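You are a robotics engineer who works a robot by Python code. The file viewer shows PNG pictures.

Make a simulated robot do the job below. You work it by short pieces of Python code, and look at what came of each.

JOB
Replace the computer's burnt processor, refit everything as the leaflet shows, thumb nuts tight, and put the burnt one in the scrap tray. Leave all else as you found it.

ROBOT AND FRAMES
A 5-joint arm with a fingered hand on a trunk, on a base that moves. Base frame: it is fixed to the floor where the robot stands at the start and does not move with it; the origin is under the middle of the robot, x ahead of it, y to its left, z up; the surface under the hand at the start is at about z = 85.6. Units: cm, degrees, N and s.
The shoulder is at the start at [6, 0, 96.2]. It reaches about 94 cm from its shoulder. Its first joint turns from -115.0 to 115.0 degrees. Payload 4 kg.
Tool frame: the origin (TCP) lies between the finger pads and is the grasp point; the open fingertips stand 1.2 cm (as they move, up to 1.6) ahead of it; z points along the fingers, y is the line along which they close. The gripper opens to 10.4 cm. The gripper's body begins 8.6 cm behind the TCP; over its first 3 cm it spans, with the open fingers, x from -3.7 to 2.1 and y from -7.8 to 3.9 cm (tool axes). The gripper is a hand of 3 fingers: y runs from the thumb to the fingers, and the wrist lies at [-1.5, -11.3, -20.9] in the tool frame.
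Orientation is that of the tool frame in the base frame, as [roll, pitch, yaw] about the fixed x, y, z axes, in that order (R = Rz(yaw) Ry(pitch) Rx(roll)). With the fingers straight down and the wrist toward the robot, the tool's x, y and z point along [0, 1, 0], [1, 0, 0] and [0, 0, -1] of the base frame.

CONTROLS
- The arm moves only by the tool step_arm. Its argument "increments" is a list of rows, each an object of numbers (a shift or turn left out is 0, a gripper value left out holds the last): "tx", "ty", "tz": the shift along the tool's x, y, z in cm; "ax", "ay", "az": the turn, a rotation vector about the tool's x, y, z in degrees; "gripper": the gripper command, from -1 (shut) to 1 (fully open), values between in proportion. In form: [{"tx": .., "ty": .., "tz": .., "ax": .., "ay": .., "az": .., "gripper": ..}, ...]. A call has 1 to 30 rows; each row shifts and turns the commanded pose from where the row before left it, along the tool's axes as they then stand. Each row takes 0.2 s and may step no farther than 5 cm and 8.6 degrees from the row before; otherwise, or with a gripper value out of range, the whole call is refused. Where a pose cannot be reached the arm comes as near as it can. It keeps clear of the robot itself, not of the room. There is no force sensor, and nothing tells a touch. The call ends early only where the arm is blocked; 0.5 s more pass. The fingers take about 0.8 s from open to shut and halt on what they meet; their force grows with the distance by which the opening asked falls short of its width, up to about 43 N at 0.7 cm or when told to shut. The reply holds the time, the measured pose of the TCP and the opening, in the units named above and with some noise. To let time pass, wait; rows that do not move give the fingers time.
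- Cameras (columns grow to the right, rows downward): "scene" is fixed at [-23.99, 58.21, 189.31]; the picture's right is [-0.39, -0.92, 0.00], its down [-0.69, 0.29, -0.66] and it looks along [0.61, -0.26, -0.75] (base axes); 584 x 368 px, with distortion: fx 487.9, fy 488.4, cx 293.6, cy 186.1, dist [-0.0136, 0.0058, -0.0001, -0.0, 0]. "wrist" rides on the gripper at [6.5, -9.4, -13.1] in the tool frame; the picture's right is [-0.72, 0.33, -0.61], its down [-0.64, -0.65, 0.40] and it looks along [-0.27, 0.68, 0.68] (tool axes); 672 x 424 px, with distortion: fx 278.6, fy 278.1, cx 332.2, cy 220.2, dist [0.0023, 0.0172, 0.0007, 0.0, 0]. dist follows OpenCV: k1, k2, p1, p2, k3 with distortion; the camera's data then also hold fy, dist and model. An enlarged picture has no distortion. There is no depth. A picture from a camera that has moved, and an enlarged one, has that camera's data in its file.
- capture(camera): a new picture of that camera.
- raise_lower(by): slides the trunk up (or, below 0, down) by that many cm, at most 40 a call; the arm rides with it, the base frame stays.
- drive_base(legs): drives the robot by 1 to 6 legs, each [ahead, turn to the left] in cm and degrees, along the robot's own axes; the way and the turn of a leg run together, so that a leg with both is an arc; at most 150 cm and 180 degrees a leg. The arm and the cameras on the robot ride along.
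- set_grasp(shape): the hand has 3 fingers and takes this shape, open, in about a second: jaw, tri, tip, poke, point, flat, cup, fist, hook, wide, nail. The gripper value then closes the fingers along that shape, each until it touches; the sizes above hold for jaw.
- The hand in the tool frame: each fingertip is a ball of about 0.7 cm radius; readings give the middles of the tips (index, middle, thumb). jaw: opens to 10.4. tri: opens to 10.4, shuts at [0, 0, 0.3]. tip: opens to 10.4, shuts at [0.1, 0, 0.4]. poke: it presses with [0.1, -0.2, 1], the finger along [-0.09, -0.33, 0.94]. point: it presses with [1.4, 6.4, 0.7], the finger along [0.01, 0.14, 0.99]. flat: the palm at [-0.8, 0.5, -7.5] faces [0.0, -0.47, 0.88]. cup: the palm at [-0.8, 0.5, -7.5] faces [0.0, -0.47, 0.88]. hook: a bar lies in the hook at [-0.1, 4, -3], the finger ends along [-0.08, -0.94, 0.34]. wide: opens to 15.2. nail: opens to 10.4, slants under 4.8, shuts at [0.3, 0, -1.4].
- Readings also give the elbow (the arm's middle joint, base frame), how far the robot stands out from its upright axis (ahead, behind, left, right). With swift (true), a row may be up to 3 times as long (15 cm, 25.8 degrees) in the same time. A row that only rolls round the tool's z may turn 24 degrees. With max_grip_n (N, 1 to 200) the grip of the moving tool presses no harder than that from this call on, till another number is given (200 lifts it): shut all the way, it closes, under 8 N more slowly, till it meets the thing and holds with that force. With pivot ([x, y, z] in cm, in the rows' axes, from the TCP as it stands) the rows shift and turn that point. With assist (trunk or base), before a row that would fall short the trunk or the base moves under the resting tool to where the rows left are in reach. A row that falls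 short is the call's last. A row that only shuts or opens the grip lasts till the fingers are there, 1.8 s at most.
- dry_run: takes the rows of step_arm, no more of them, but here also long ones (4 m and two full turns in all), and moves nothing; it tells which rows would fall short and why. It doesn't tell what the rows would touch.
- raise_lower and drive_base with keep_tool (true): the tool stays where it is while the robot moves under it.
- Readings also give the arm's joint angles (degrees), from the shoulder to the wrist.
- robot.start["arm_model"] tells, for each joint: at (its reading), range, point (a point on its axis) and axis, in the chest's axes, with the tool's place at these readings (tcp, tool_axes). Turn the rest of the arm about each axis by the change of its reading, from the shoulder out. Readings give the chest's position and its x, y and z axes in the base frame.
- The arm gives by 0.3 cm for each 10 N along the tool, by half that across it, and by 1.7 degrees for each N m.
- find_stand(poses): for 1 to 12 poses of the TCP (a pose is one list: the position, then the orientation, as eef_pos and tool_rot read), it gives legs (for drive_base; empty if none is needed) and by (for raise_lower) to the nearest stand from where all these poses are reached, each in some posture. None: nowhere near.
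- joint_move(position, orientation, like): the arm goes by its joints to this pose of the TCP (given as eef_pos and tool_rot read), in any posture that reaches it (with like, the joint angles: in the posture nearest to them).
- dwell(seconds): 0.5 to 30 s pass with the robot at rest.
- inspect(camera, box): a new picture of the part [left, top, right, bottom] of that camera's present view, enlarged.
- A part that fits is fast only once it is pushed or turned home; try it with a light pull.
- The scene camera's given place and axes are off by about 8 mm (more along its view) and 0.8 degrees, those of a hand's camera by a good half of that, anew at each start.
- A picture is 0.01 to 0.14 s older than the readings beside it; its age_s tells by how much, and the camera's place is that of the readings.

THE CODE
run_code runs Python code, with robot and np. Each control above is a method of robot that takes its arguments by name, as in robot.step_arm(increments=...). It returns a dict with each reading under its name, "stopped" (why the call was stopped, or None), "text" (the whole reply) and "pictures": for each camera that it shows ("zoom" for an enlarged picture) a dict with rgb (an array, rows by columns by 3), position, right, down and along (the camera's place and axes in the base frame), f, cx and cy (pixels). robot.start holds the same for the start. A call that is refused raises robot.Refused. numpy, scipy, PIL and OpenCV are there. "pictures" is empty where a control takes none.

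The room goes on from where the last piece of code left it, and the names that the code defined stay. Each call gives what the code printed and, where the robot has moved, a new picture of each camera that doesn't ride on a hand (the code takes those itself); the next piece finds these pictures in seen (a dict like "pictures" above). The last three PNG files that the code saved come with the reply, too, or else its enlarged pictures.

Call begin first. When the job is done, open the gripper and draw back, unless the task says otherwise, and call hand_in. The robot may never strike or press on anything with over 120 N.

Request:
begin()

```text
The code runs in /workdir/runs/start0.
time: 0.0
eef_pos: [55.0, 0.76, 104.88]
tool_rot: [-180.0, 0.4, 89.8]
finger_gap: 10.37
shape: jaw
fingertips: [[0.62, 5.8, 0.32], [-1.07, 5.93, 0.42], [-0.01, -5.96, 0.26]]
joint angles: [0.7, -2.4, 0.0, 105.6, 0.0, 39.8, -0.6]
elbow: [8.11, 0.07, 130.55]
trunk travel left (down, up): [-47.5, 51.5]
robot x, y, heading: [-0.31, -0.05, 0.2]
stands out: [62.6, 28.6, 32.6, 32.6]
chest position: [-0.1, 0.02, 96.26]
chest axes: [[1.0, 0.0, 0.0], [0.0, 1.0, -0.0001], [0.0, 0.0001, 1.0]]
at 0 s; pictures: scene
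```

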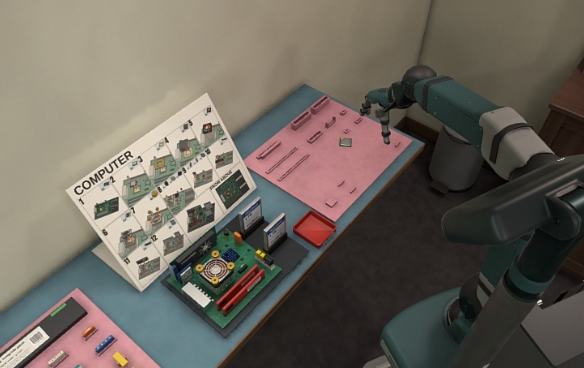

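```python
import json
print({k:v for k,v in robot.start.items() if k not in('pictures','text')})
from PIL import Image
def save(p,name):
    Image.fromarray(np.asarray(p['rgb']).astype(np.uint8)).save(name)
r=robot.inspect(camera='scene',box=[60,85,265,295]); print(r['pictures']['zoom']['rgb'].shape); save(r['pictures']['zoom'],'a.png')
r=robot.inspect(camera='scene',box=[150,185,345,345]); save(r['pictures']['zoom'],'b.png')
r=robot.inspect(camera='scene',box=[235,85,425,230]); save(r['pictures']['zoom'],'c.png')
print({k:v for k,v in r['pictures']['zoom'].items() if k!='rgb'})
```

```text
{'stopped': None, 'time': 0.0, 'eef_pos': [55.0, 0.76, 104.88], 'tool_rot': [-180.0, 0.4, 89.8], 'finger_gap': 10.37, 'shape': 'jaw', 'fingertips': [[0.62, 5.8, 0.32], [-1.07, 5.93, 0.42], [-0.01, -5.96, 0.26]], 'joint angles': [0.7, -2.4, 0.0, 105.6, 0.0, 39.8, -0.6], 'elbow': [8.11, 0.07, 130.55], 'trunk travel left (down, up)': [-47.5, 51.5], 'robot x, y, heading': [-0.31, -0.05, 0.2], 'stands out': [62.6, 28.6, 32.6, 32.6], 'chest position': [-0.1, 0.02, 96.26], 'chest axes': [[1.0, 0.0, 0.0], [0.0, 1.0, -0.0001], [0.0, 0.0001, 1.0]], 'arm_model': {'at': [0.72, -2.45, 0.0, 105.63, 0.0, 39.82, -0.59], 'range': [[-112.0, 112.0], [-18.0, 155.0], [0.0, 0.0], [2.0, 147.0], [0.0, 0.0], [-115.0, 115.0], [-172.0, 172.0]], 'point': [[6.0, -0.01, -9.99], [6.0, -0.01, 0.01], [5.56, 0.0, 10.18], [8.28, -0.04, 34.07], [20.18, -0.19, 35.12], [43.66, -0.48, 29.62], [47.87, -0.54, 24.03]], 'axis': [[0.0, 0.0001, -1.0], [0.0126, 0.9999, 0.0001], [0.0, 0.0, 0.0], [0.0126, 0.9999, 0.0001], [0.0, 0.0, 0.0], [0.0126, 0.9999, 0.0001], [0.6017, -0.0075, -0.7987]], 'slides': [False, False, False, False, False, False, False], 'tcp': [55.01, 0.85, 8.69], 'tool_axes': [[0.0043, 1.0, -0.0061], [1.0, -0.0043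, -0.0001], [-0.0001, -0.0061, -1.0]]}}
(372, 584, 3)
{'position': array([-23.99,  58.21, 189.31]), 'right': array([-0.3852, -0.9228,  0.    ]), 'down': array([-0.6915,  0.2887, -0.6621]), 'along': array([ 0.611 , -0.2551, -0.7494]), 'f': 1252.6, 'cx': 198.3, 'cy': 259.4, 'age_s': 0.088}
at 0 s; pictures: a.png, b.png, c.png
```

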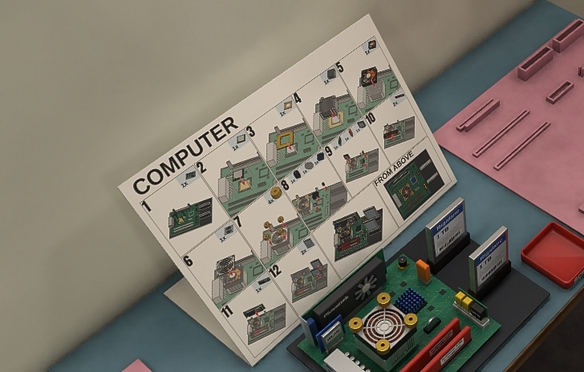

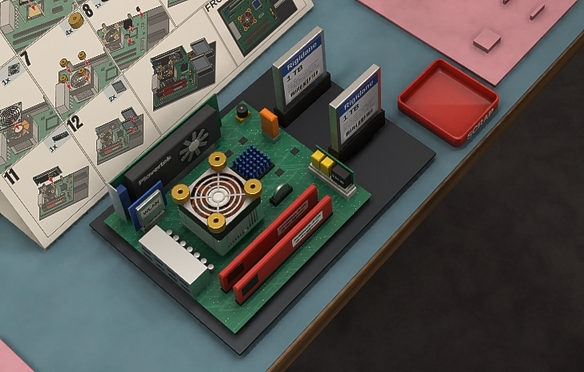

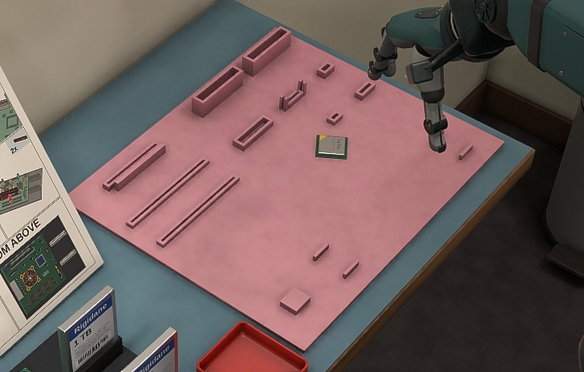

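```python
r=robot.inspect(camera='scene',box=[80,140,180,230]); save(r['pictures']['zoom'],'a.png')
r=robot.inspect(camera='scene',box=[150,100,255,210]); save(r['pictures']['zoom'],'b.png')
r=robot.capture(camera='wrist'); save(r['pictures']['wrist'],'c.png')
print({k:v for k,v in r['pictures']['wrist'].items() if k!='rgb'})
print(r['text'])
```

```text
{'position': array([ 45.56,   7.47, 117.92]), 'right': array([ 0.3239, -0.7167,  0.6176]), 'down': array([-0.6552, -0.6409, -0.4   ]), 'along': array([ 0.6825, -0.2751, -0.6771]), 'f': 278.6, 'cx': 332.2, 'cy': 220.2, 'fy': 278.1, 'dist': array([0.0023, 0.0172, 0.0007, 0.    , 0.    ]), 'model': 'radial', 'age_s': 0.037}
taken
at 0 s; pictures: a.png, b.png, c.png
```

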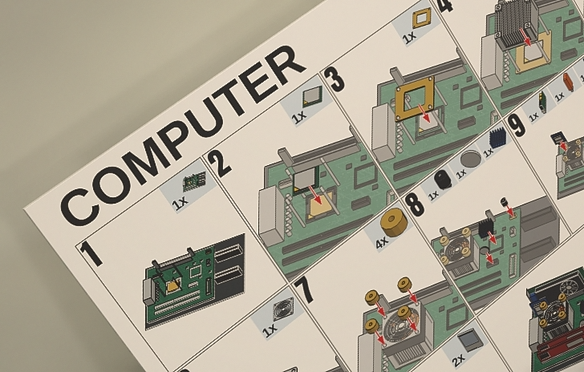

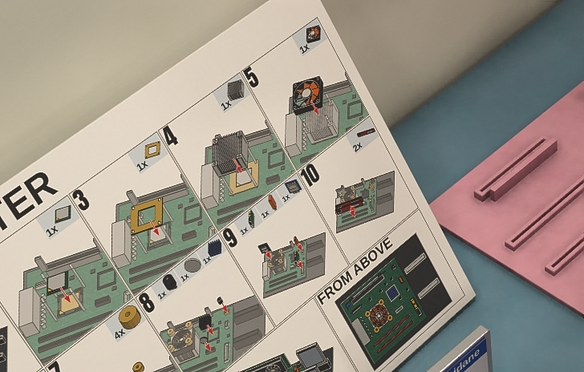

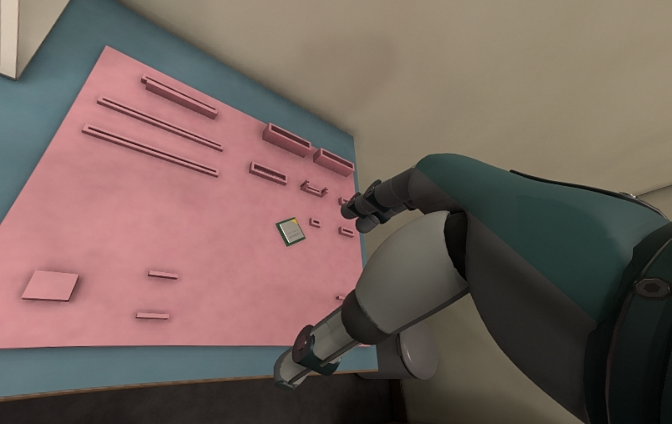

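```python
import time,datetime,cv2
from scipy.spatial.transform import Rotation as Rot
np.set_printoptions(precision=2,suppress=True,linewidth=160)
def KD(p):
    K=np.array([[p['f'],0,p['cx']],[0,p.get('fy',p['f']),p['cy']],[0,0,1.]])
    return K,np.array(p.get('dist',np.zeros(5)),float)
def camR(p): return np.array([p['right'],p['down'],p['along']],float).T
def ray(p,uv):
    K,D=KD(p); n=cv2.undistortPoints(np.array([[uv]],float),K,D)[0,0]
    d=camR(p)@np.array([n[0],n[1],1]); return np.array(p['position'],float),d/np.linalg.norm(d)
def onz(p,uv,z):
    o,d=ray(p,uv); return o+d*(z-o[2])/d[2]
def proj(p,X):
    X=np.atleast_2d(np.array(X,float)); K,D=KD(p)
    c=(X-np.array(p['position']))@camR(p)
    return cv2.projectPoints(c,np.zeros(3),np.zeros(3),K,D)[0][:,0]
def tri(obs):
    A=np.zeros((3,3));b=np.zeros(3);rs=[ray(p,uv) for p,uv in obs]
    for o,d in rs:
        M=np.eye(3)-np.outer(d,d);A+=M;b+=M@o
    X=np.linalg.solve(A,b)
    return X,np.array([np.linalg.norm(np.cross(X-o,d)) for o,d in rs])
S0=robot.start['pictures']['scene']
for n,uv,z in [('cpu',(346,142),85.9),('fan',(215,268),92),('tray',(314,229),86),('plate corners',(225,337),86),('',(309,251),86),('',(161,280),86),('table edge',(218,367),85.3),('',(425,143),85.3),('',(305,84),85.3),('mat',(335,222),85.6),('',(414,141),85.6),('',(243,163),85.6),('leaf',(141,292),85.3),('',(257,187),85.3),('bin',(452,186),0)]:
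    print(n,onz(S0,uv,z))
r=robot.inspect(camera='scene',box=[175,230,272,300]); save(r['pictures']['zoom'],'a.png')
r=robot.inspect(camera='scene',box=[0,270,170,368]); save(r['pictures']['zoom'],'b.png')
r=robot.inspect(camera='scene',box=[100,200,210,290]); save(r['pictures']['zoom'],'c.png')
```

```text
cpu [70.79  1.18 85.9 ]
fan [39.   51.67 92.  ]
tray [44.34 23.88 86.  ]
plate corners [24.86 54.33 86.  ]
 [38.55 27.88 86.  ]
 [44.66 64.3  86.  ]
table edge [19.29 57.72 85.3 ]
 [ 61.55 -21.48  85.3 ]
 [103.13   0.82  85.3 ]
mat [44.55 17.64 85.6 ]
 [ 63.38 -18.6   85.6 ]
 [74.75 33.22 85.6 ]
leaf [43.72 69.48 85.3 ]
 [64.5  32.53 85.3 ]
bin [ 98.78 -82.06   0.  ]
at 0 s; pictures: a.png, b.png, c.png
```

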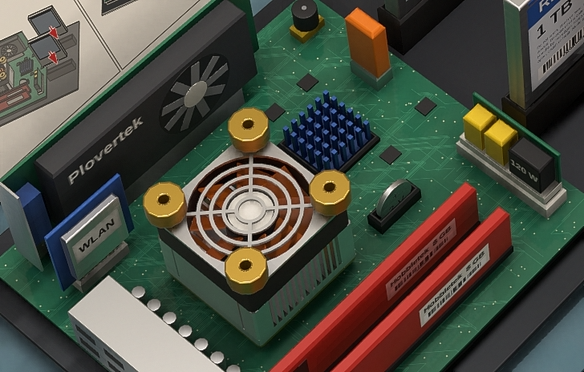

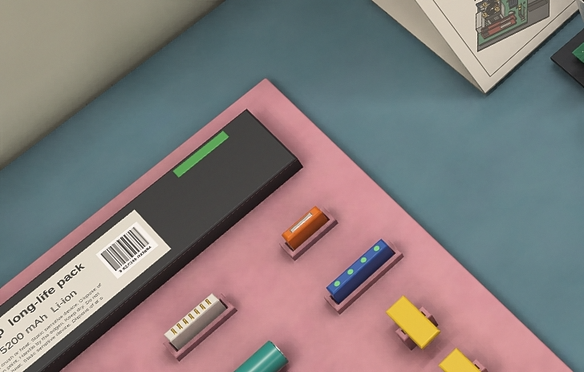

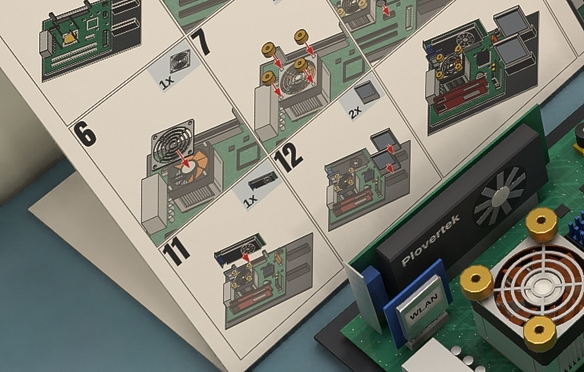

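```python
r=robot.inspect(camera='scene',box=[330,170,584,368]); save(r['pictures']['zoom'],'a.png')
r=robot.inspect(camera='scene',box=[325,125,370,160]); save(r['pictures']['zoom'],'b.png')
AM=robot.start['arm_model']
def fk_chest(q):
    T=np.eye(4)
    for i in range(7):
        ax=np.array(AM['axis'][i],float)
        if np.linalg.norm(ax)<.5: continue
        ax/=np.linalg.norm(ax)
        R=Rot.from_rotvec(ax*np.radians(q[i]-AM['at'][i])).as_matrix(); p=np.array(AM['point'][i])
        A=np.eye(4);A[:3,:3]=R;A[:3,3]=p-R@p;T=T@A
    B=np.eye(4);B[:3,:3]=Rot.from_matrix(np.array(AM['tool_axes']).T).as_matrix();B[:3,3]=AM['tcp']
    return T@B
def chestT(r):
    C=np.eye(4);C[:3,:3]=Rot.from_matrix(np.array(r['chest axes']).T).as_matrix();C[:3,3]=r['chest position'];return C
def poseT(r):
    T=np.eye(4);T[:3,:3]=Rot.from_euler('xyz',r['tool_rot'],degrees=True).as_matrix();T[:3,3]=r['eef_pos'];return T
print(chestT(robot.start)@fk_chest(robot.start['joint angles']));print(poseT(robot.start))
for i in range(5):
    r=robot.dwell(seconds=0.5); print(r['eef_pos'],r['tool_rot'],r['joint angles'],r['robot x, y, heading'],r['chest position'],r['chest axes'][0],r['finger_gap'])
print(r.keys()); print(r['text'])
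print(robot.dry_run(increments=[{'az':8}])['text'])
print(robot.dry_run(increments=[{'tx':4}])['text'])
print(robot.dry_run(increments=[{'tx':0.5}])['text'])
```

```text
[[  0.     1.    -0.    54.94]
 [  1.    -0.    -0.01   0.89]
 [ -0.01  -0.    -1.   104.94]
 [  0.     0.     0.     1.  ]]
[[  0.     1.    -0.    55.  ]
 [  1.    -0.    -0.01   0.76]
 [ -0.01  -0.    -1.   104.88]
 [  0.     0.     0.     1.  ]]
[54.99, 0.75, 104.87] [-180.0, 0.4, 89.8] [0.7, -2.4, 0.0, 105.6, 0.0, 39.8, -0.6] [-0.31, -0.05, 0.2] [-0.1, 0.02, 96.26] [1.0, 0.0, 0.0] 10.37
[55.0, 0.76, 104.87] [-180.0, 0.4, 89.8] [0.7, -2.4, 0.0, 105.6, 0.0, 39.8, -0.6] [-0.31, -0.05, 0.2] [-0.1, 0.02, 96.26] [1.0, 0.0, 0.0] 10.37
[55.0, 0.76, 104.87] [-180.0, 0.4, 89.8] [0.7, -2.4, 0.0, 105.6, 0.0, 39.8, -0.6] [-0.31, -0.05, 0.2] [-0.1, 0.02, 96.26] [1.0, 0.0, 0.0] 10.37
[55.0, 0.76, 104.87] [-180.0, 0.4, 89.8] [0.7, -2.4, 0.0, 105.6, 0.0, 39.8, -0.6] [-0.31, -0.05, 0.2] [-0.1, 0.02, 96.26] [1.0, 0.0, 0.0] 10.37
[55.0, 0.76, 104.88] [-180.0, 0.4, 89.8] [0.7, -2.4, 0.0, 105.6, 0.0, 39.8, -0.6] [-0.31, -0.05, 0.2] [-0.1, 0.02, 96.26] [1.0, 0.0, 0.0] 10.37
dict_keys(['stopped', 'text', 'time', 'eef_pos', 'tool_rot', 'finger_gap', 'shape', 'fingertips', 'joint angles', 'elbow', 'trunk travel left (down, up)', 'robot x, y, heading', 'stands out', 'chest position', 'chest axes', 'pictures'])
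time: 2.5
eef_pos: [55.0, 0.76, 104.88]
tool_rot: [-180.0, 0.4, 89.8]
finger_gap: 10.37
shape: jaw
fingertips: [[0.62, 5.8, 0.32], [-1.07, 5.93, 0.42], [-0.01, -5.96, 0.26]]
joint angles: [0.7, -2.4, 0.0, 105.6, 0.0, 39.8, -0.6]
elbow: [8.11, 0.07, 130.55]
trunk travel left (down, up): [-47.5, 51.5]
robot x, y, heading: [-0.31, -0.05, 0.2]
stands out: [62.6, 28.6, 32.6, 32.6]
chest position: [-0.1, 0.02, 96.26]
chest axes: [[1.0, 0.0, 0.0], [0.0, 1.0, -0.0001], [0.0, 0.0001, 1.0]]
would fall short: row 1 (row 1: the arm can't take that pose from this posture; short by 0.1 cm and 7.0 degrees; no clear posture reaches the last pose from here; with assist the robot looks for a place from which the rows are in reach)
fingertips at the last pose, as now bent (base frame): [[60.8, 0.6, 104.6], [60.7, -1.1, 104.5], [49.2, 1.7, 104.7]]
would fall short: row 1 (row 1: the arm can't take that pose from this posture; short by 2.2 cm and 1.0 degrees; no clear posture reaches the last pose from here; with assist the robot looks for a place from which the rows are in reach)
fingertips at the last pose, as now bent (base frame): [[60.8, 5.4, 104.6], [60.9, 3.7, 104.5], [49.1, 4.9, 104.7]]
every row is in reach
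fingertips at the last pose, as now bent (base frame): [[60.8, 1.9, 104.6], [60.9, 0.2, 104.5], [49.1, 1.4, 104.7]]
at 3 s; pictures: scene, a.png, b.png
```

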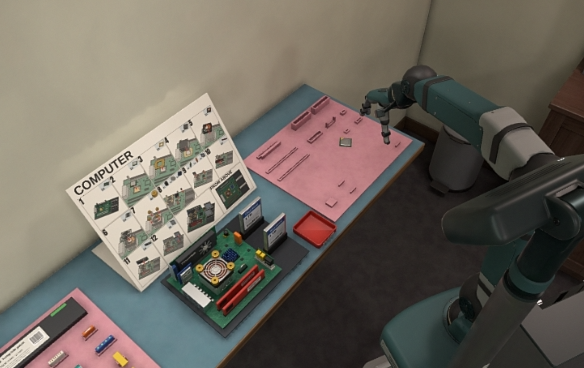

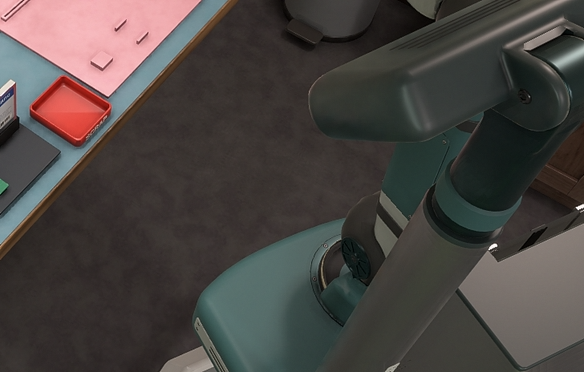

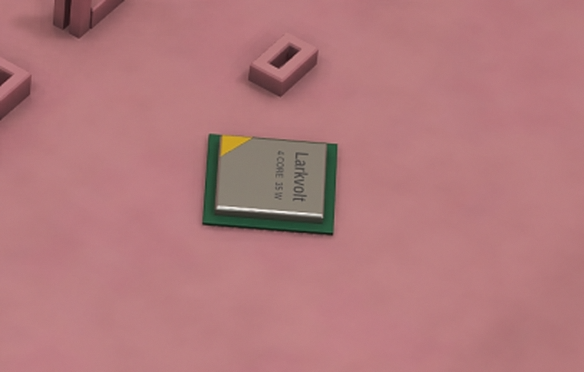

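```python
lib = r'''
from scipy.optimize import least_squares
class St: pass
st=St(); st.r=None; st.Tc=None; st.g=1.0; st.log=[]
IDX=[0,1,3,5,6]
LO=np.array([AM['range'][i][0] for i in IDX]);HI=np.array([AM['range'][i][1] for i in IDX])
def q7(q5):
    q=np.zeros(7);q[IDX]=q5;return q
def FK(q5,C=None):
    return (st.C if C is None else C)@fk_chest(q7(q5))@st.corr
def upd(r):
    if 'eef_pos' in r:
        st.r=r; st.T=poseT(r); st.q=np.array(r['joint angles'])[IDX]
        C=chestT(r); st.C=C
    return r
st.corr=np.eye(4)
def ik(res,q0=None,C=None):
    q0=st.q if q0 is None else q0
    s=least_squares(lambda q:res(FK(q,C)),np.clip(q0,LO+.01,HI-.01),bounds=(LO,HI),xtol=1e-10,ftol=1e-10)
    return s.x,np.abs(s.fun).max()
def ik_z(p,zdir=(0,0,-1),off=(0,0,0),q0=None,C=None):
    p=np.array(p,float);zd=np.array(zdir,float);zd/=np.linalg.norm(zd);off=np.array(off,float)
    return ik(lambda T:np.r_[T[:3,3]+T[:3,:3]@off-p,30*(T[:3,2]-zd)],q0,C)
def ik_y(p,ydir,off=(0,0,0),q0=None,C=None,ax=(0,1,0)):
    p=np.array(p,float);yd=np.array(ydir,float);yd/=np.linalg.norm(yd);off=np.array(off,float);ax=np.array(ax,float);ax/=np.linalg.norm(ax)
    return ik(lambda T:np.r_[T[:3,3]+T[:3,:3]@off-p,30*(T[:3,:3]@ax-yd)],q0,C)
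def rowof(A,B,g=None):
    D=np.linalg.inv(A)@B; rv=Rot.from_matrix(D[:3,:3]).as_rotvec(degrees=True)
    d=dict(tx=D[0,3],ty=D[1,3],tz=D[2,3],ax=rv[0],ay=rv[1],az=rv[2]); d={k:float(v) for k,v in d.items()}
    if g is not None:d['gripper']=float(g)
    return d
def perr(A,B):
    return B[:3,3]-A[:3,3],Rot.from_matrix(B[:3,:3]@A[:3,:3].T).as_rotvec(degrees=True)
def run_poses(Ts,gs=None,verbose=True,**kw):
    gs=[None]*len(Ts) if gs is None else gs
    for i in range(0,len(Ts),30):
        rows=[];A=st.Tc
        for T,g in zip(Ts[i:i+30],gs[i:i+30]):
            rows.append(rowof(A,T,g));A=T
            if g is not None: st.g=g
        r=upd(robot.step_arm(increments=rows,**kw)); st.Tc=A
        st.log.append((r['time'],st.Tc.copy(),st.T.copy(),st.q.copy(),r['finger_gap']))
        if r['stopped']:
            print('STOPPED',r['text']); st.Tc=st.T.copy(); raise RuntimeError('stopped: '+str(r['stopped']))
    if verbose: rep()
    return r
def rep():
    dp,dr=perr(st.Tc,st.T); r=st.r
    print('t',r['time'],'pos',r['eef_pos'],'rot',r['tool_rot'],'err',dp,dr,'gap',r['finger_gap'],'q',st.q,'chest',r['chest position'])
def qpath(q0,q1,dp=3.0,da=6.0):
    n=1
    while True:
        Ts=[FK(q0+(q1-q0)*k/n) for k in range(n+1)]
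        m=max(max(np.linalg.norm(a)/dp,np.linalg.norm(b)/da) for a,b in (perr(A,B) for A,B in zip(Ts,Ts[1:])))
        if m<=1:return Ts[1:]
        n=max(n+1,int(np.ceil(n*m)))
def qcmd():
    T=st.Tc
    return ik(lambda X:np.r_[X[:3,3]-T[:3,3],0.3*Rot.from_matrix(X[:3,:3]@T[:3,:3].T).as_rotvec(degrees=True)])[0]
def goq(q,dp=3.0,da=6.0,g=None,**kw):
    Ts=qpath(qcmd(),np.array(q,float),dp,da)
    return run_poses(Ts,[g]+[None]*(len(Ts)-1),**kw)
def line_z(p,step=2.5,zdir=(0,0,-1)):
    p=np.array(p,float);p0=st.Tc[:3,3];z0=st.Tc[:3,2];zd=np.array(zdir,float);zd/=np.linalg.norm(zd)
    n=max(1,int(np.ceil(np.linalg.norm(p-p0)/step)),int(np.ceil(np.degrees(np.arccos(np.clip(z0@zd,-1,1)))/3)));q=qcmd();Ts=[]
    for k in range(1,n+1):
        q,e=ik_z(p0+(p-p0)*k/n,z0+(zd-z0)*k/n,q0=q); assert e<0.02,('ik',e,q)
        Ts.append(FK(q))
    return Ts
def go(p,step=2.5,g=None,zdir=(0,0,-1),**kw):
    Ts=line_z(p,step,zdir); return run_poses(Ts,[g]+[None]*(len(Ts)-1),**kw)
def grip(g,n=1,**kw):
    return run_poses([st.Tc]*n,[g]+[None]*(n-1),**kw)
PICS={}
def cap(name=None,cam='wrist'):
    p=robot.capture(camera=cam)['pictures'][cam]; p['T']=st.T.copy()
    if name: PICS[name]=p; save(p,name+'.png')
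    return p
def zoom(box,name=None,cam='wrist',show=True):
    p=robot.inspect(camera=cam,box=[int(round(b)) for b in box])['pictures']['zoom']; p['T']=st.T.copy()
    if name:
        PICS[name]=p
        if show: save(p,name+'.png')
    return p
TH=np.radians(28.1); U=np.array([np.cos(TH),np.sin(TH),0]);V=np.array([-np.sin(TH),np.cos(TH),0]);Z=np.array([0,0,1.])
def uv(u,v,z): return U*u+V*v+Z*z
def touv(p): p=np.array(p); return np.array([p@U,p@V,p@Z]).T
'''
exec(lib)
upd(robot.dwell(seconds=0.5)); st.Tc=st.T.copy()
go([48,0.8,115]);
go([48,10,115]);
print(perr(FK(st.q),st.T))
go([40,30,117]);
print(perr(FK(st.q),st.T))
w=cap('w1')
```

```text
t 4.5 pos [47.86, 0.85, 114.94] rot [180.0, 0.2, 89.2] err [-0.14  0.05 -0.06] [-0.2   0.    0.18] gap 10.37 q [  0.9 -13.9 100.4  56.6  -0.2] chest [-0.09, 0.02, 96.26]
t 5.9 pos [48.1, 10.14, 114.97] rot [179.9, 0.0, 101.5] err [ 0.1   0.14 -0.03] [ 0.02 -0.1   0.15] gap 10.37 q [-11.5 -12.   98.8  56.1  -0.1] chest [-0.09, 0.02, 96.26]
(array([ 0.18,  0.04, -0.07]), array([ 0.06,  0.  , -0.08]))
t 8.3 pos [40.18, 30.26, 116.94] rot [179.9, -0.1, 129.6] err [ 0.18  0.26 -0.06] [ 0.14 -0.01  0.16] gap 10.37 q [-39.5  -7.4  91.2  59.1   0.1] chest [-0.1, 0.02, 96.26]
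(array([ 0.08,  0.09, -0.1 ]), array([0.03, 0.02, 0.18]))
at 8 s; pictures: scene, w1.png
```

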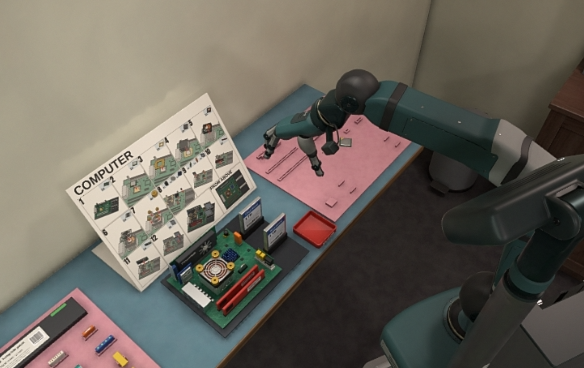

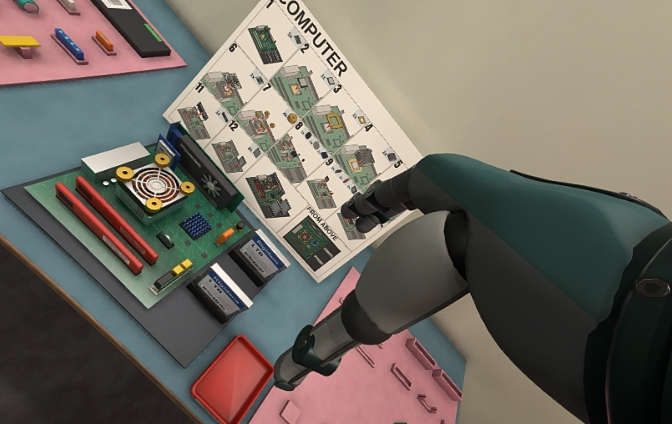

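```python
BL,e=tri([(S0,(141,292)),(w,(162,116))]);print(BL,e)
BR,e=tri([(S0,(257,187)),(w,(318,283))]);print(BR,e)
BL=onz(S0,(141,292),85.5);BR=onz(S0,(257,187),85.5)
ex=(BR-BL)/np.linalg.norm(BR-BL)
def onplane(p,uv_,P,n):
    o,d=ray(p,uv_);return o+d*((P-o)@n)/(d@n)
best=None
for t in np.arange(0,50,0.5):
    nh=np.cross(Z,ex); ey=Z*np.cos(np.radians(t))+nh*np.sin(np.radians(t)); n=np.cross(ex,ey)
    TL=onplane(S0,(65,189),BL,n);TR=onplane(S0,(208,93),BL,n)
    e=abs((TL-BL)@ex)+abs((TR-BR)@ex)
    if best is None or e<best[0]:best=(e,t,TL,TR,ey)
print(best,np.linalg.norm(BR-BL),touv(best[2]))
LE=(BL,ex,best[4])
def rect(p,O,ex,ey,w,h,s):
    # O: centre; ex right, ey up; s px per cm
    W,H=int(w*s),int(h*s);xs=(np.arange(W)-W/2)/s;ys=-(np.arange(H)-H/2)/s
    P=O+xs[None,:,None]*ex+ys[:,None,None]*ey
    c=(P-np.array(p['position']))@camR(p);x=c[...,0]/c[...,2];y=c[...,1]/c[...,2]
    K,D=KD(p);r2=x*x+y*y;k=1+D[0]*r2+D[1]*r2*r2
    xd=x*k+2*D[2]*x*y+D[3]*(r2+2*x*x);yd=y*k+D[2]*(r2+2*y*y)+2*D[3]*x*y
    return cv2.remap(np.asarray(p['rgb']).astype(np.uint8),(K[0,0]*xd+K[0,2]).astype(np.float32),(K[1,1]*yd+K[1,2]).astype(np.float32),cv2.INTER_CUBIC)
def zoomat(P,rad,name=None,cam='wrist',base=None,show=True):
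    base=base or (cap() if cam=='wrist' else S0)
    c=proj(base,P)[0];d=np.linalg.norm(np.array(P)-base['position']);cs=(np.array(P)-base['position'])@base['along']/d
    h=rad*base['f']/d/cs**1.5;H,W=base['rgb'].shape[:2];wd=h*W/H
    return zoom([max(0,c[0]-wd),max(0,c[1]-h),min(W,c[0]+wd),min(H,c[1]+h)],name,cam,show)
go(uv(56,20,112))
w=cap('w2')
def leaf(x,y,wd,ht,s=60):
    O=LE[0]+LE[1]*x+LE[2]*y
    p=zoomat(O,max(wd,ht)*0.6,base=w)
    return rect(p,O,LE[1],LE[2],wd,ht,s)
Image.fromarray(np.hstack([leaf(x,20,9.5,10) for x in (13,21.2)])).save('a.png')
Image.fromarray(rect(w,LE[0]+LE[1]*21+LE[2]*15,LE[1],LE[2],46,34,20)).save('b.png')
```

```text
[44.78 69.64 83.53] [0.08 0.08]
[67.51 31.66 81.79] [0.02 0.02]
(np.float64(0.1827960781077978), np.float64(29.0), array([ 56.58,  76.63, 112.27]), array([ 76.96,  39.76, 111.71]), array([0.42, 0.24, 0.87])) 42.314711842749176 [ 86.    40.95 112.27]
t 9.9 pos [40.24, 44.17, 111.94] rot [180.0, 0.0, 140.5] err [ 0.26  0.15 -0.06] [-0.    0.   -0.19] gap 10.37 q [-50.7   9.1  80.7  53.2   0.1] chest [-0.1, 0.02, 96.26]
at 10 s; pictures: scene, w2.png, a.png, b.png
```

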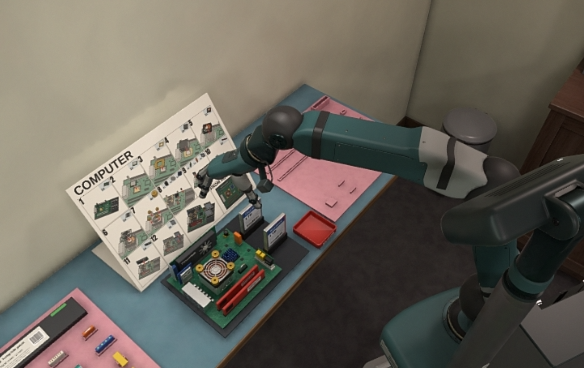

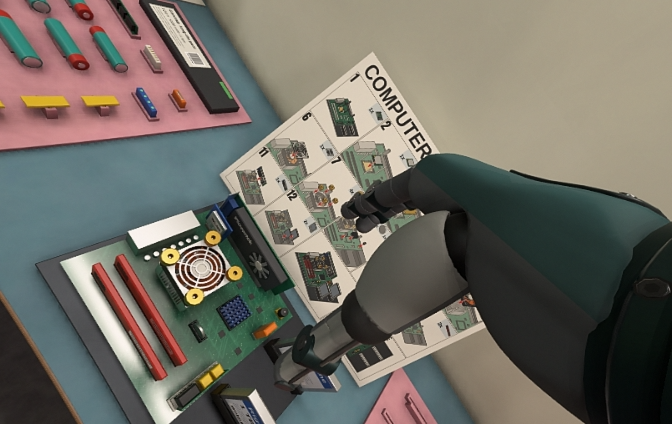

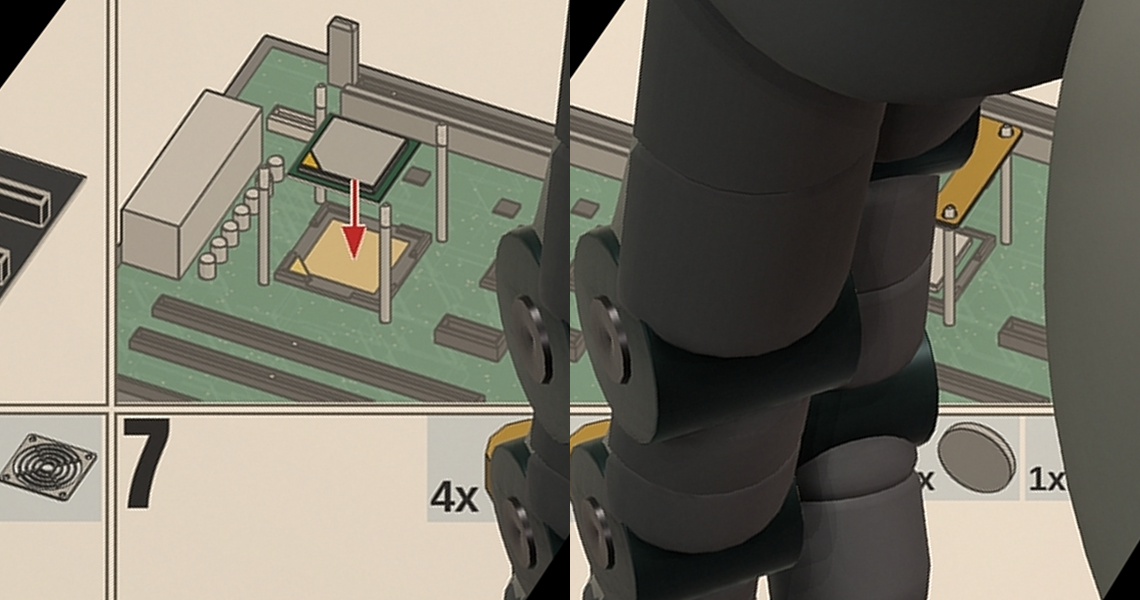

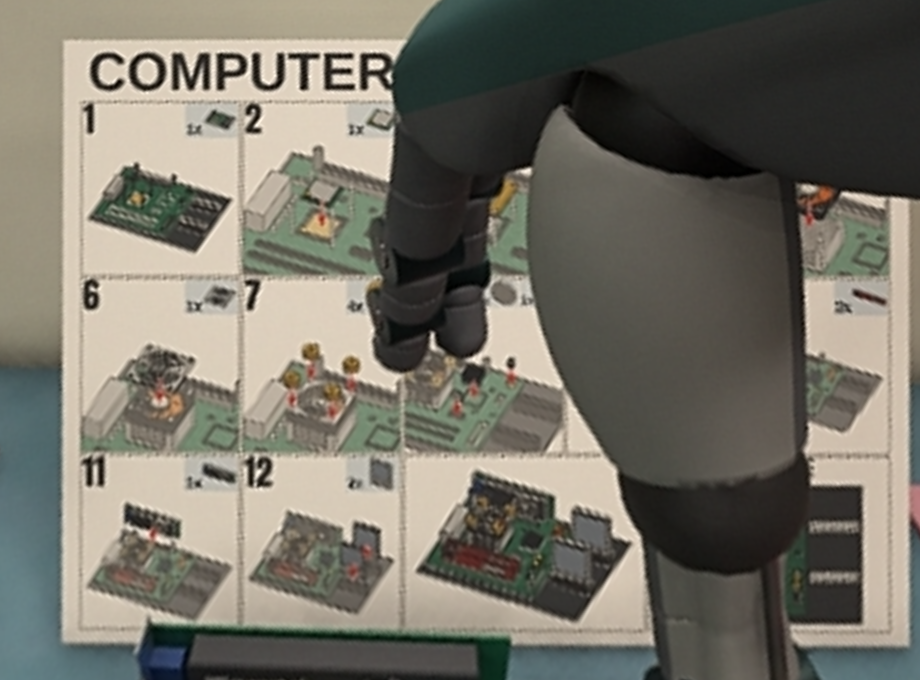

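```python
go(uv(60,2,112))
w=cap('w3')
Image.fromarray(np.hstack([leaf(x,22.5,9.5,10,55) for x in (12.5,20.7,28.9)])).save('a.png')
Image.fromarray(np.hstack([leaf(x,y,9.5,10,55) for x,y in ((37,22.5),(4.5,13.5),(12.5,13.5))])).save('b.png')
```

```text
t 12.0 pos [52.2, 30.2, 112.12] rot [179.8, 0.0, 121.5] err [0.21 0.18 0.12] [ 0.1  -0.17  0.  ] gap 10.37 q [-31.6   7.8  82.2  52.8   0.1] chest [-0.1, 0.02, 96.26]
at 12 s; pictures: scene, w3.png, a.png, b.png
```

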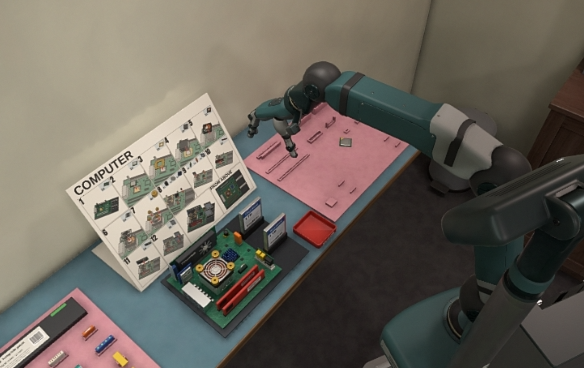

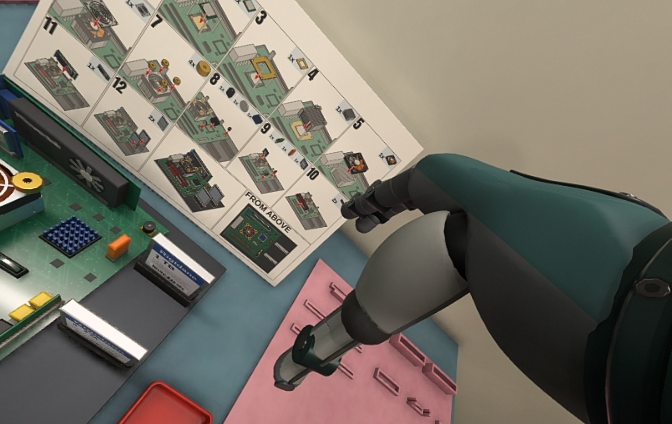

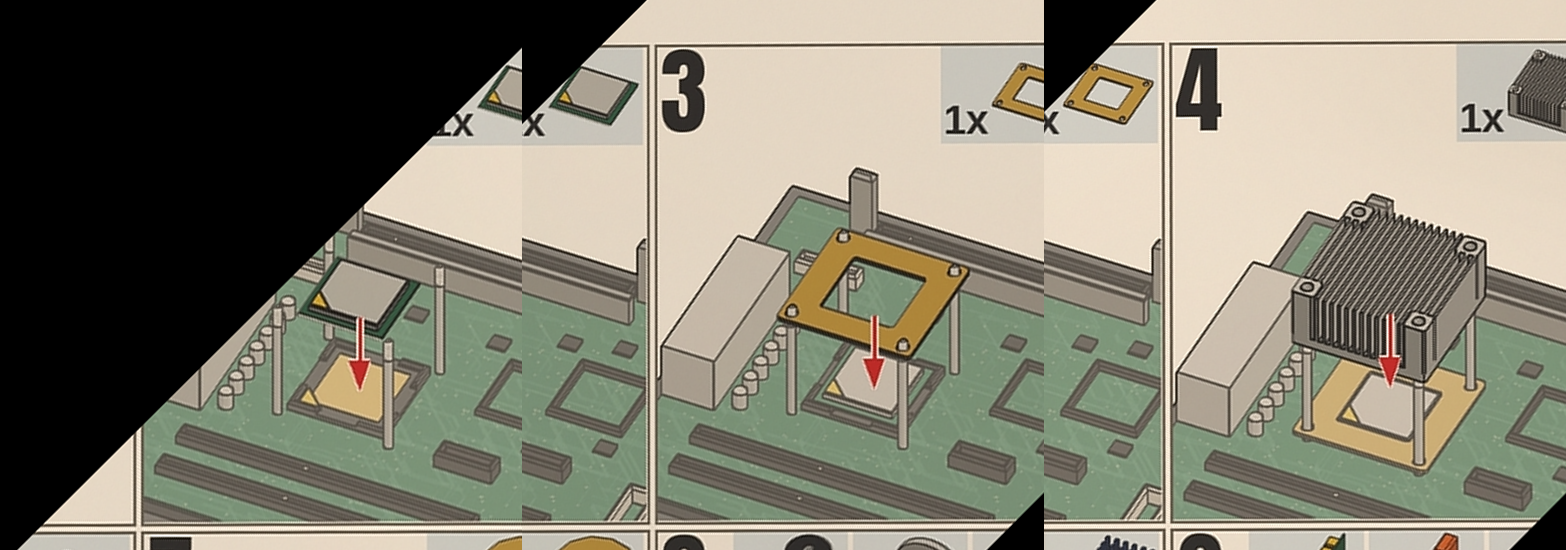

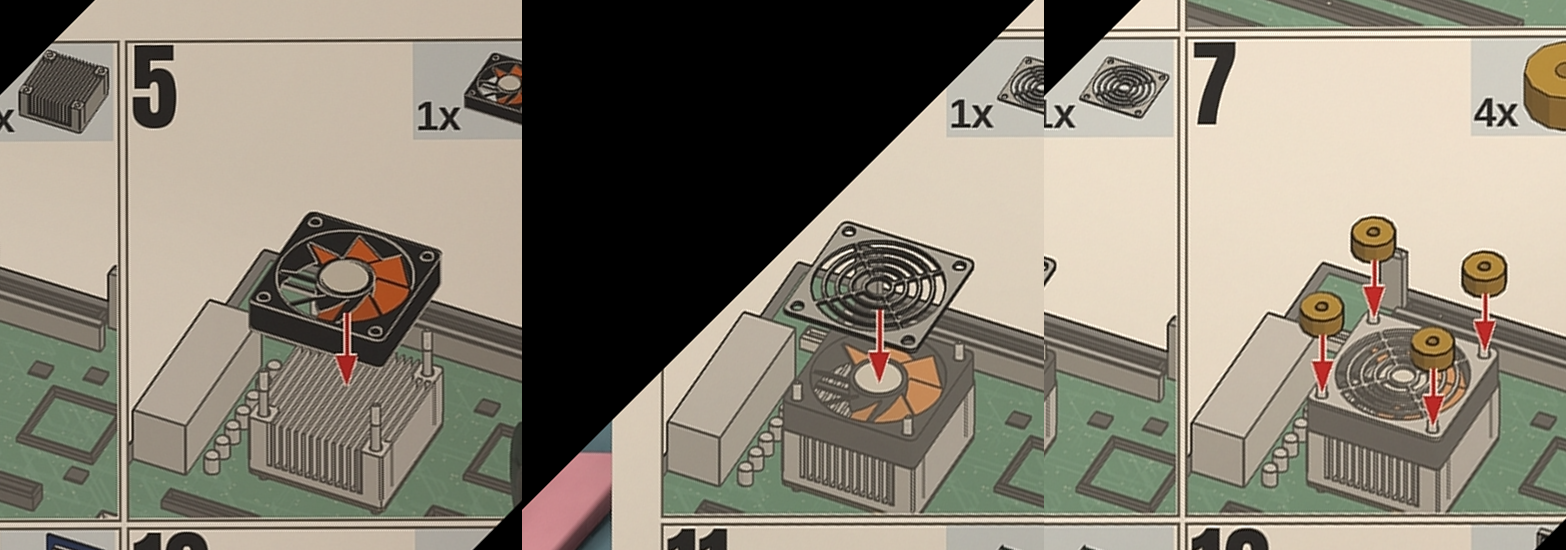

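```python
Image.fromarray(np.hstack([leaf(x,14.5,9.5,10,55) for x in (20,28,36.5)])).save('a.png')
Image.fromarray(np.hstack([leaf(x,y,12,10,60) for x,y in ((22,6),(35,6))])).save('b.png')
Image.fromarray(np.hstack([leaf(x,y,9.5,10,60) for x,y in ((4,6),(12,6))])).save('c.png')
```

```text
at 12 s; pictures: a.png, b.png, c.png
```

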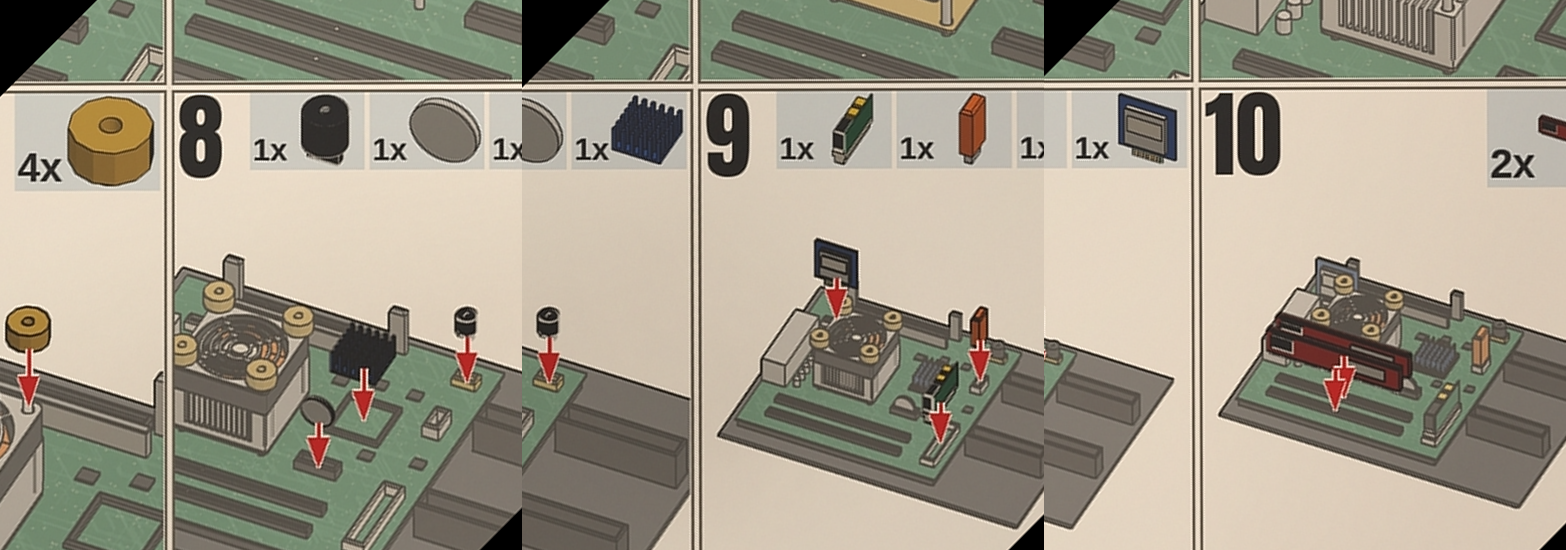

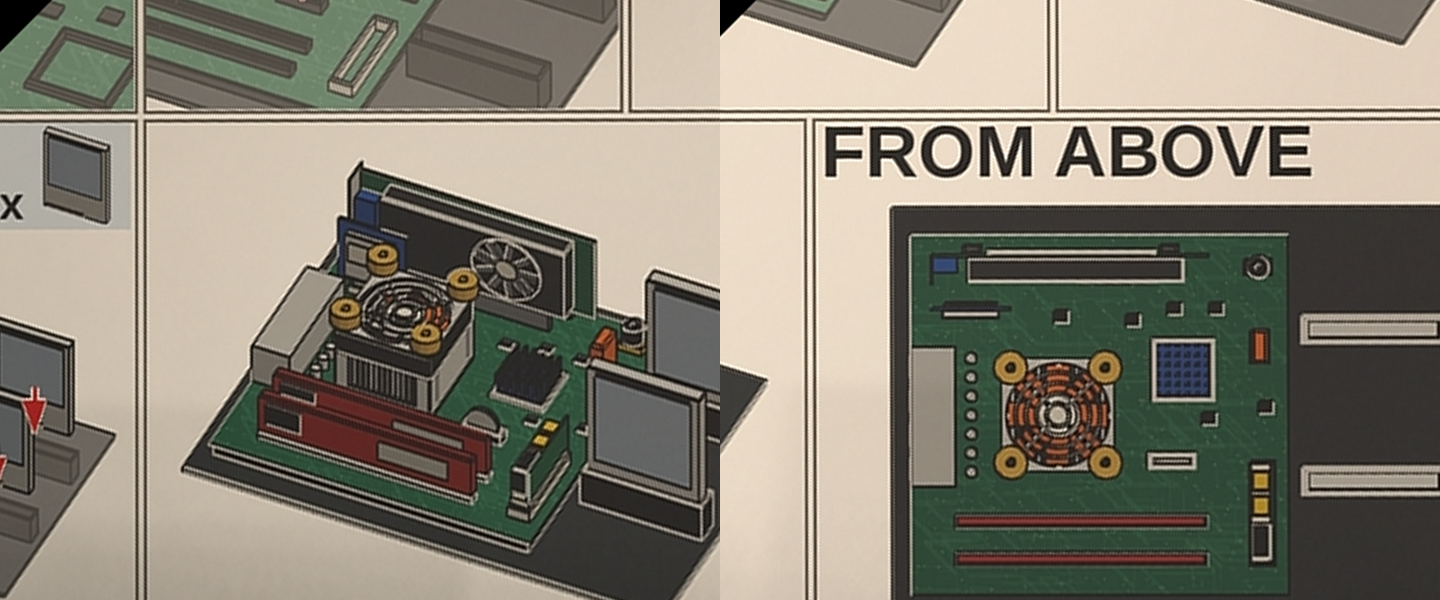

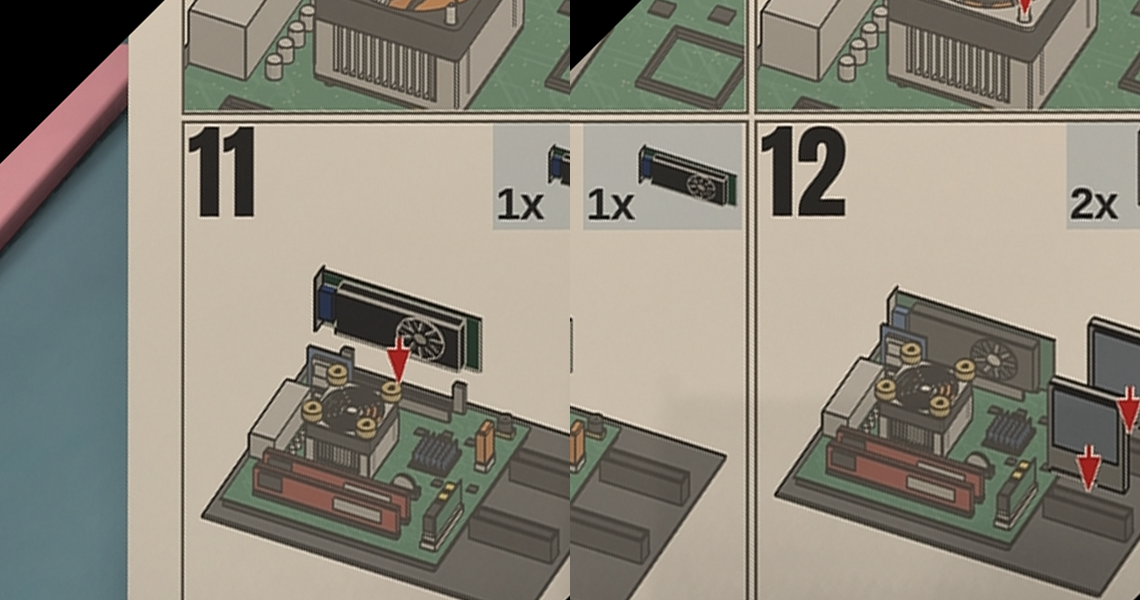

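```python
w1,w2,w3=PICS['w1'],PICS['w2'],PICS['w3']
N=[]
for a,b in zip([(125,172),(162,159),(187,187),(153,205)],[(170,254),(212,238),(235,273),(195,296)]):
    X,e=tri([(w1,a),(w2,b)]);N.append(X);print(X,touv(X),e)
print(touv(tri([(w1,(187,187)),(w2,(235,273)),(w3,(27,181))])[0]))
N=np.array(N);print(touv(N.mean(0)))
# look at the new CPU and mat
go(uv(56,-22,108))
w=cap('w4')
Image.fromarray(rect(w,uv(62,-25,85.6),-V,U,48,38,20)).save('a.png')
p=zoomat(onz(S0,(346,142),85.9),5,'z1',base=w)
```

```text
[35.79 52.35 91.95] [56.23 29.32 91.95] [0.06 0.06]
[40.13 54.18 92.56] [60.92 28.9  92.56] [0.07 0.07]
[42.44 49.7  92.66] [60.85 23.85 92.66] [0.02 0.02]
[38.1  47.53 91.9 ] [55.99 23.98 91.9 ] [0.06 0.06]
[60.77 23.8  92.65]
[58.5  26.51 92.27]
t 14.6 pos [59.84, 7.05, 108.28] rot [180.0, -0.1, 95.8] err [0.08 0.08 0.28] [0.1  0.01 0.02] gap 10.37 q [-5.9  6.1 90.6 46.4  0.2] chest [-0.09, 0.01, 96.26]
at 15 s; pictures: scene, w4.png, a.png, z1.png
```

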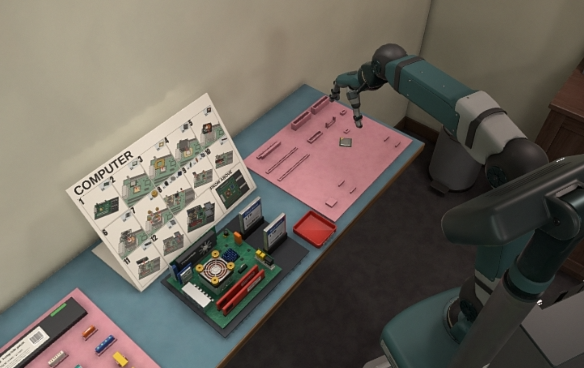

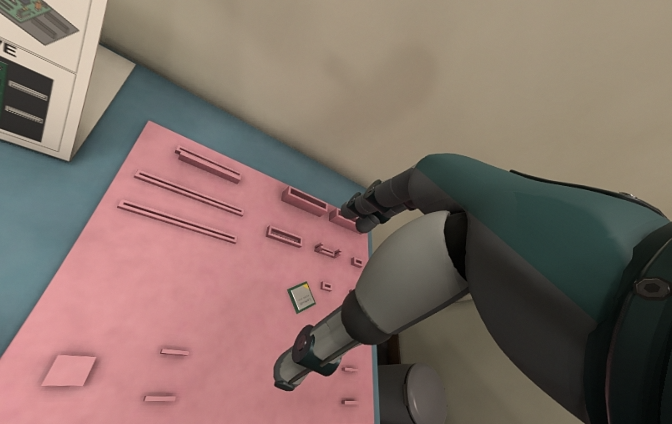

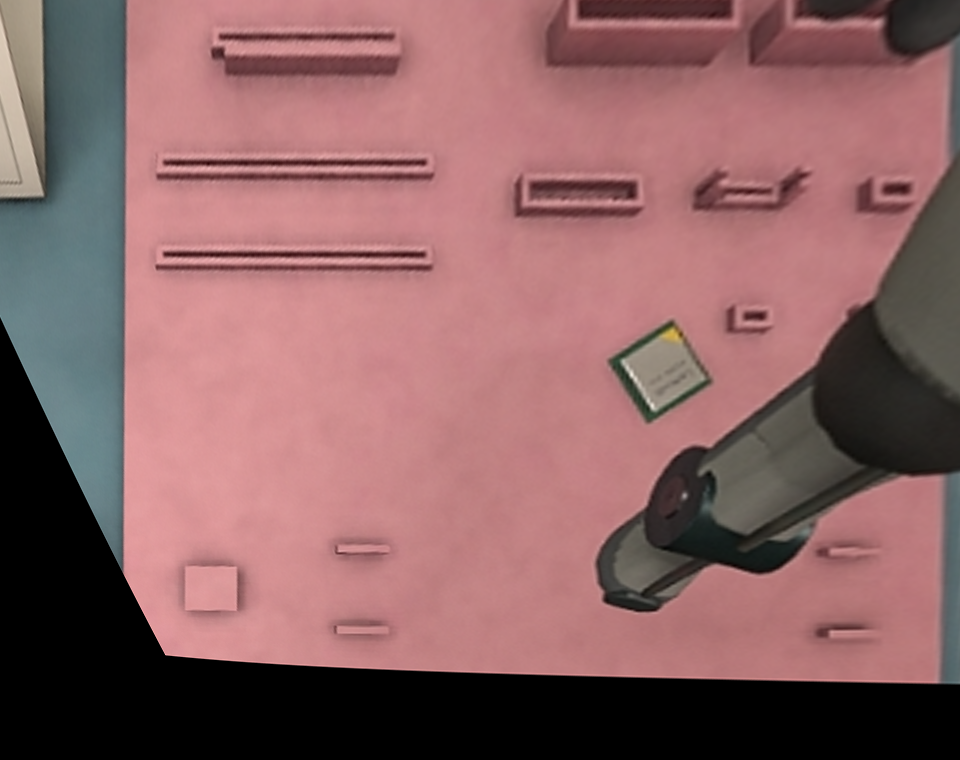

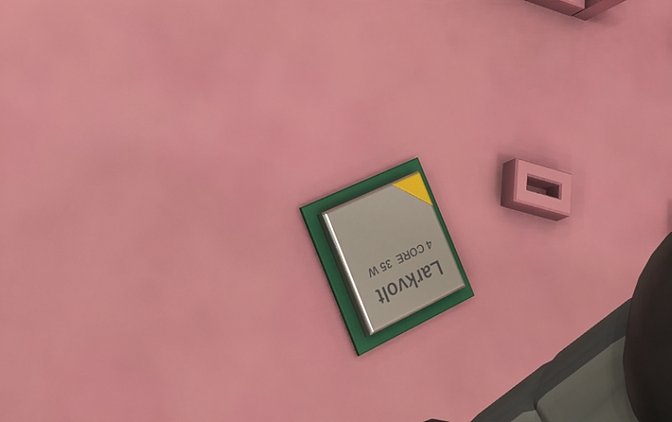

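```python
go([42,2,116])
q=qcmd();q[0]=-100;goq(q,dp=4.5,da=7)
cap('a')
q[0]=0;goq(q,dp=4.5,da=7)
print(st.r['stands out'])
```

```text
Traceback (most recent call last):
  File "code10", line 1, in <module>
    go([42,2,116])
    ~~^^^^^^^^^^^^
AssertionError: ('ik', np.float64(0.8449137429959706), array([ -1.64, -18.  , 103.1 ,  59.14,  -0.24]))
at 15 s; pictures: none, as the robot has not moved
```

```python
go([46,2,116])
q=qcmd();q[0]=-100;goq(q,dp=4.5,da=7)
cap('a')
q[0]=0;goq(q,dp=4.5,da=7)
print(st.r['stands out'])
```

```text
t 16.7 pos [46.16, 2.05, 116.17] rot [179.8, 0.0, 90.6] err [0.16 0.05 0.17] [ 0.   -0.2  -0.11] gap 10.35 q [ -0.7 -16.5 100.6  58.9   0.1] chest [-0.11, 0.02, 96.26]
t 20.9 pos [-2.59, 39.09, 116.05] rot [180.0, -0.2, -170.0] err [-0.02 -0.18  0.06] [-0.03  0.22 -0.02] gap 10.35 q [-100.3  -17.   101.4   58.6    0.2] chest [-0.1, 0.02, 96.26]
t 25.2 pos [46.09, 1.86, 116.4] rot [179.9, -0.2, 90.0] err [0.06 0.34 0.41] [ 0.21 -0.11 -0.02] gap 10.35 q [ -0.3 -16.8 100.7  58.9   0.4] chest [-0.1, 0.02, 96.26]
[53.6, 28.6, 32.6, 32.6]
at 25 s; pictures: scene, a.png
```

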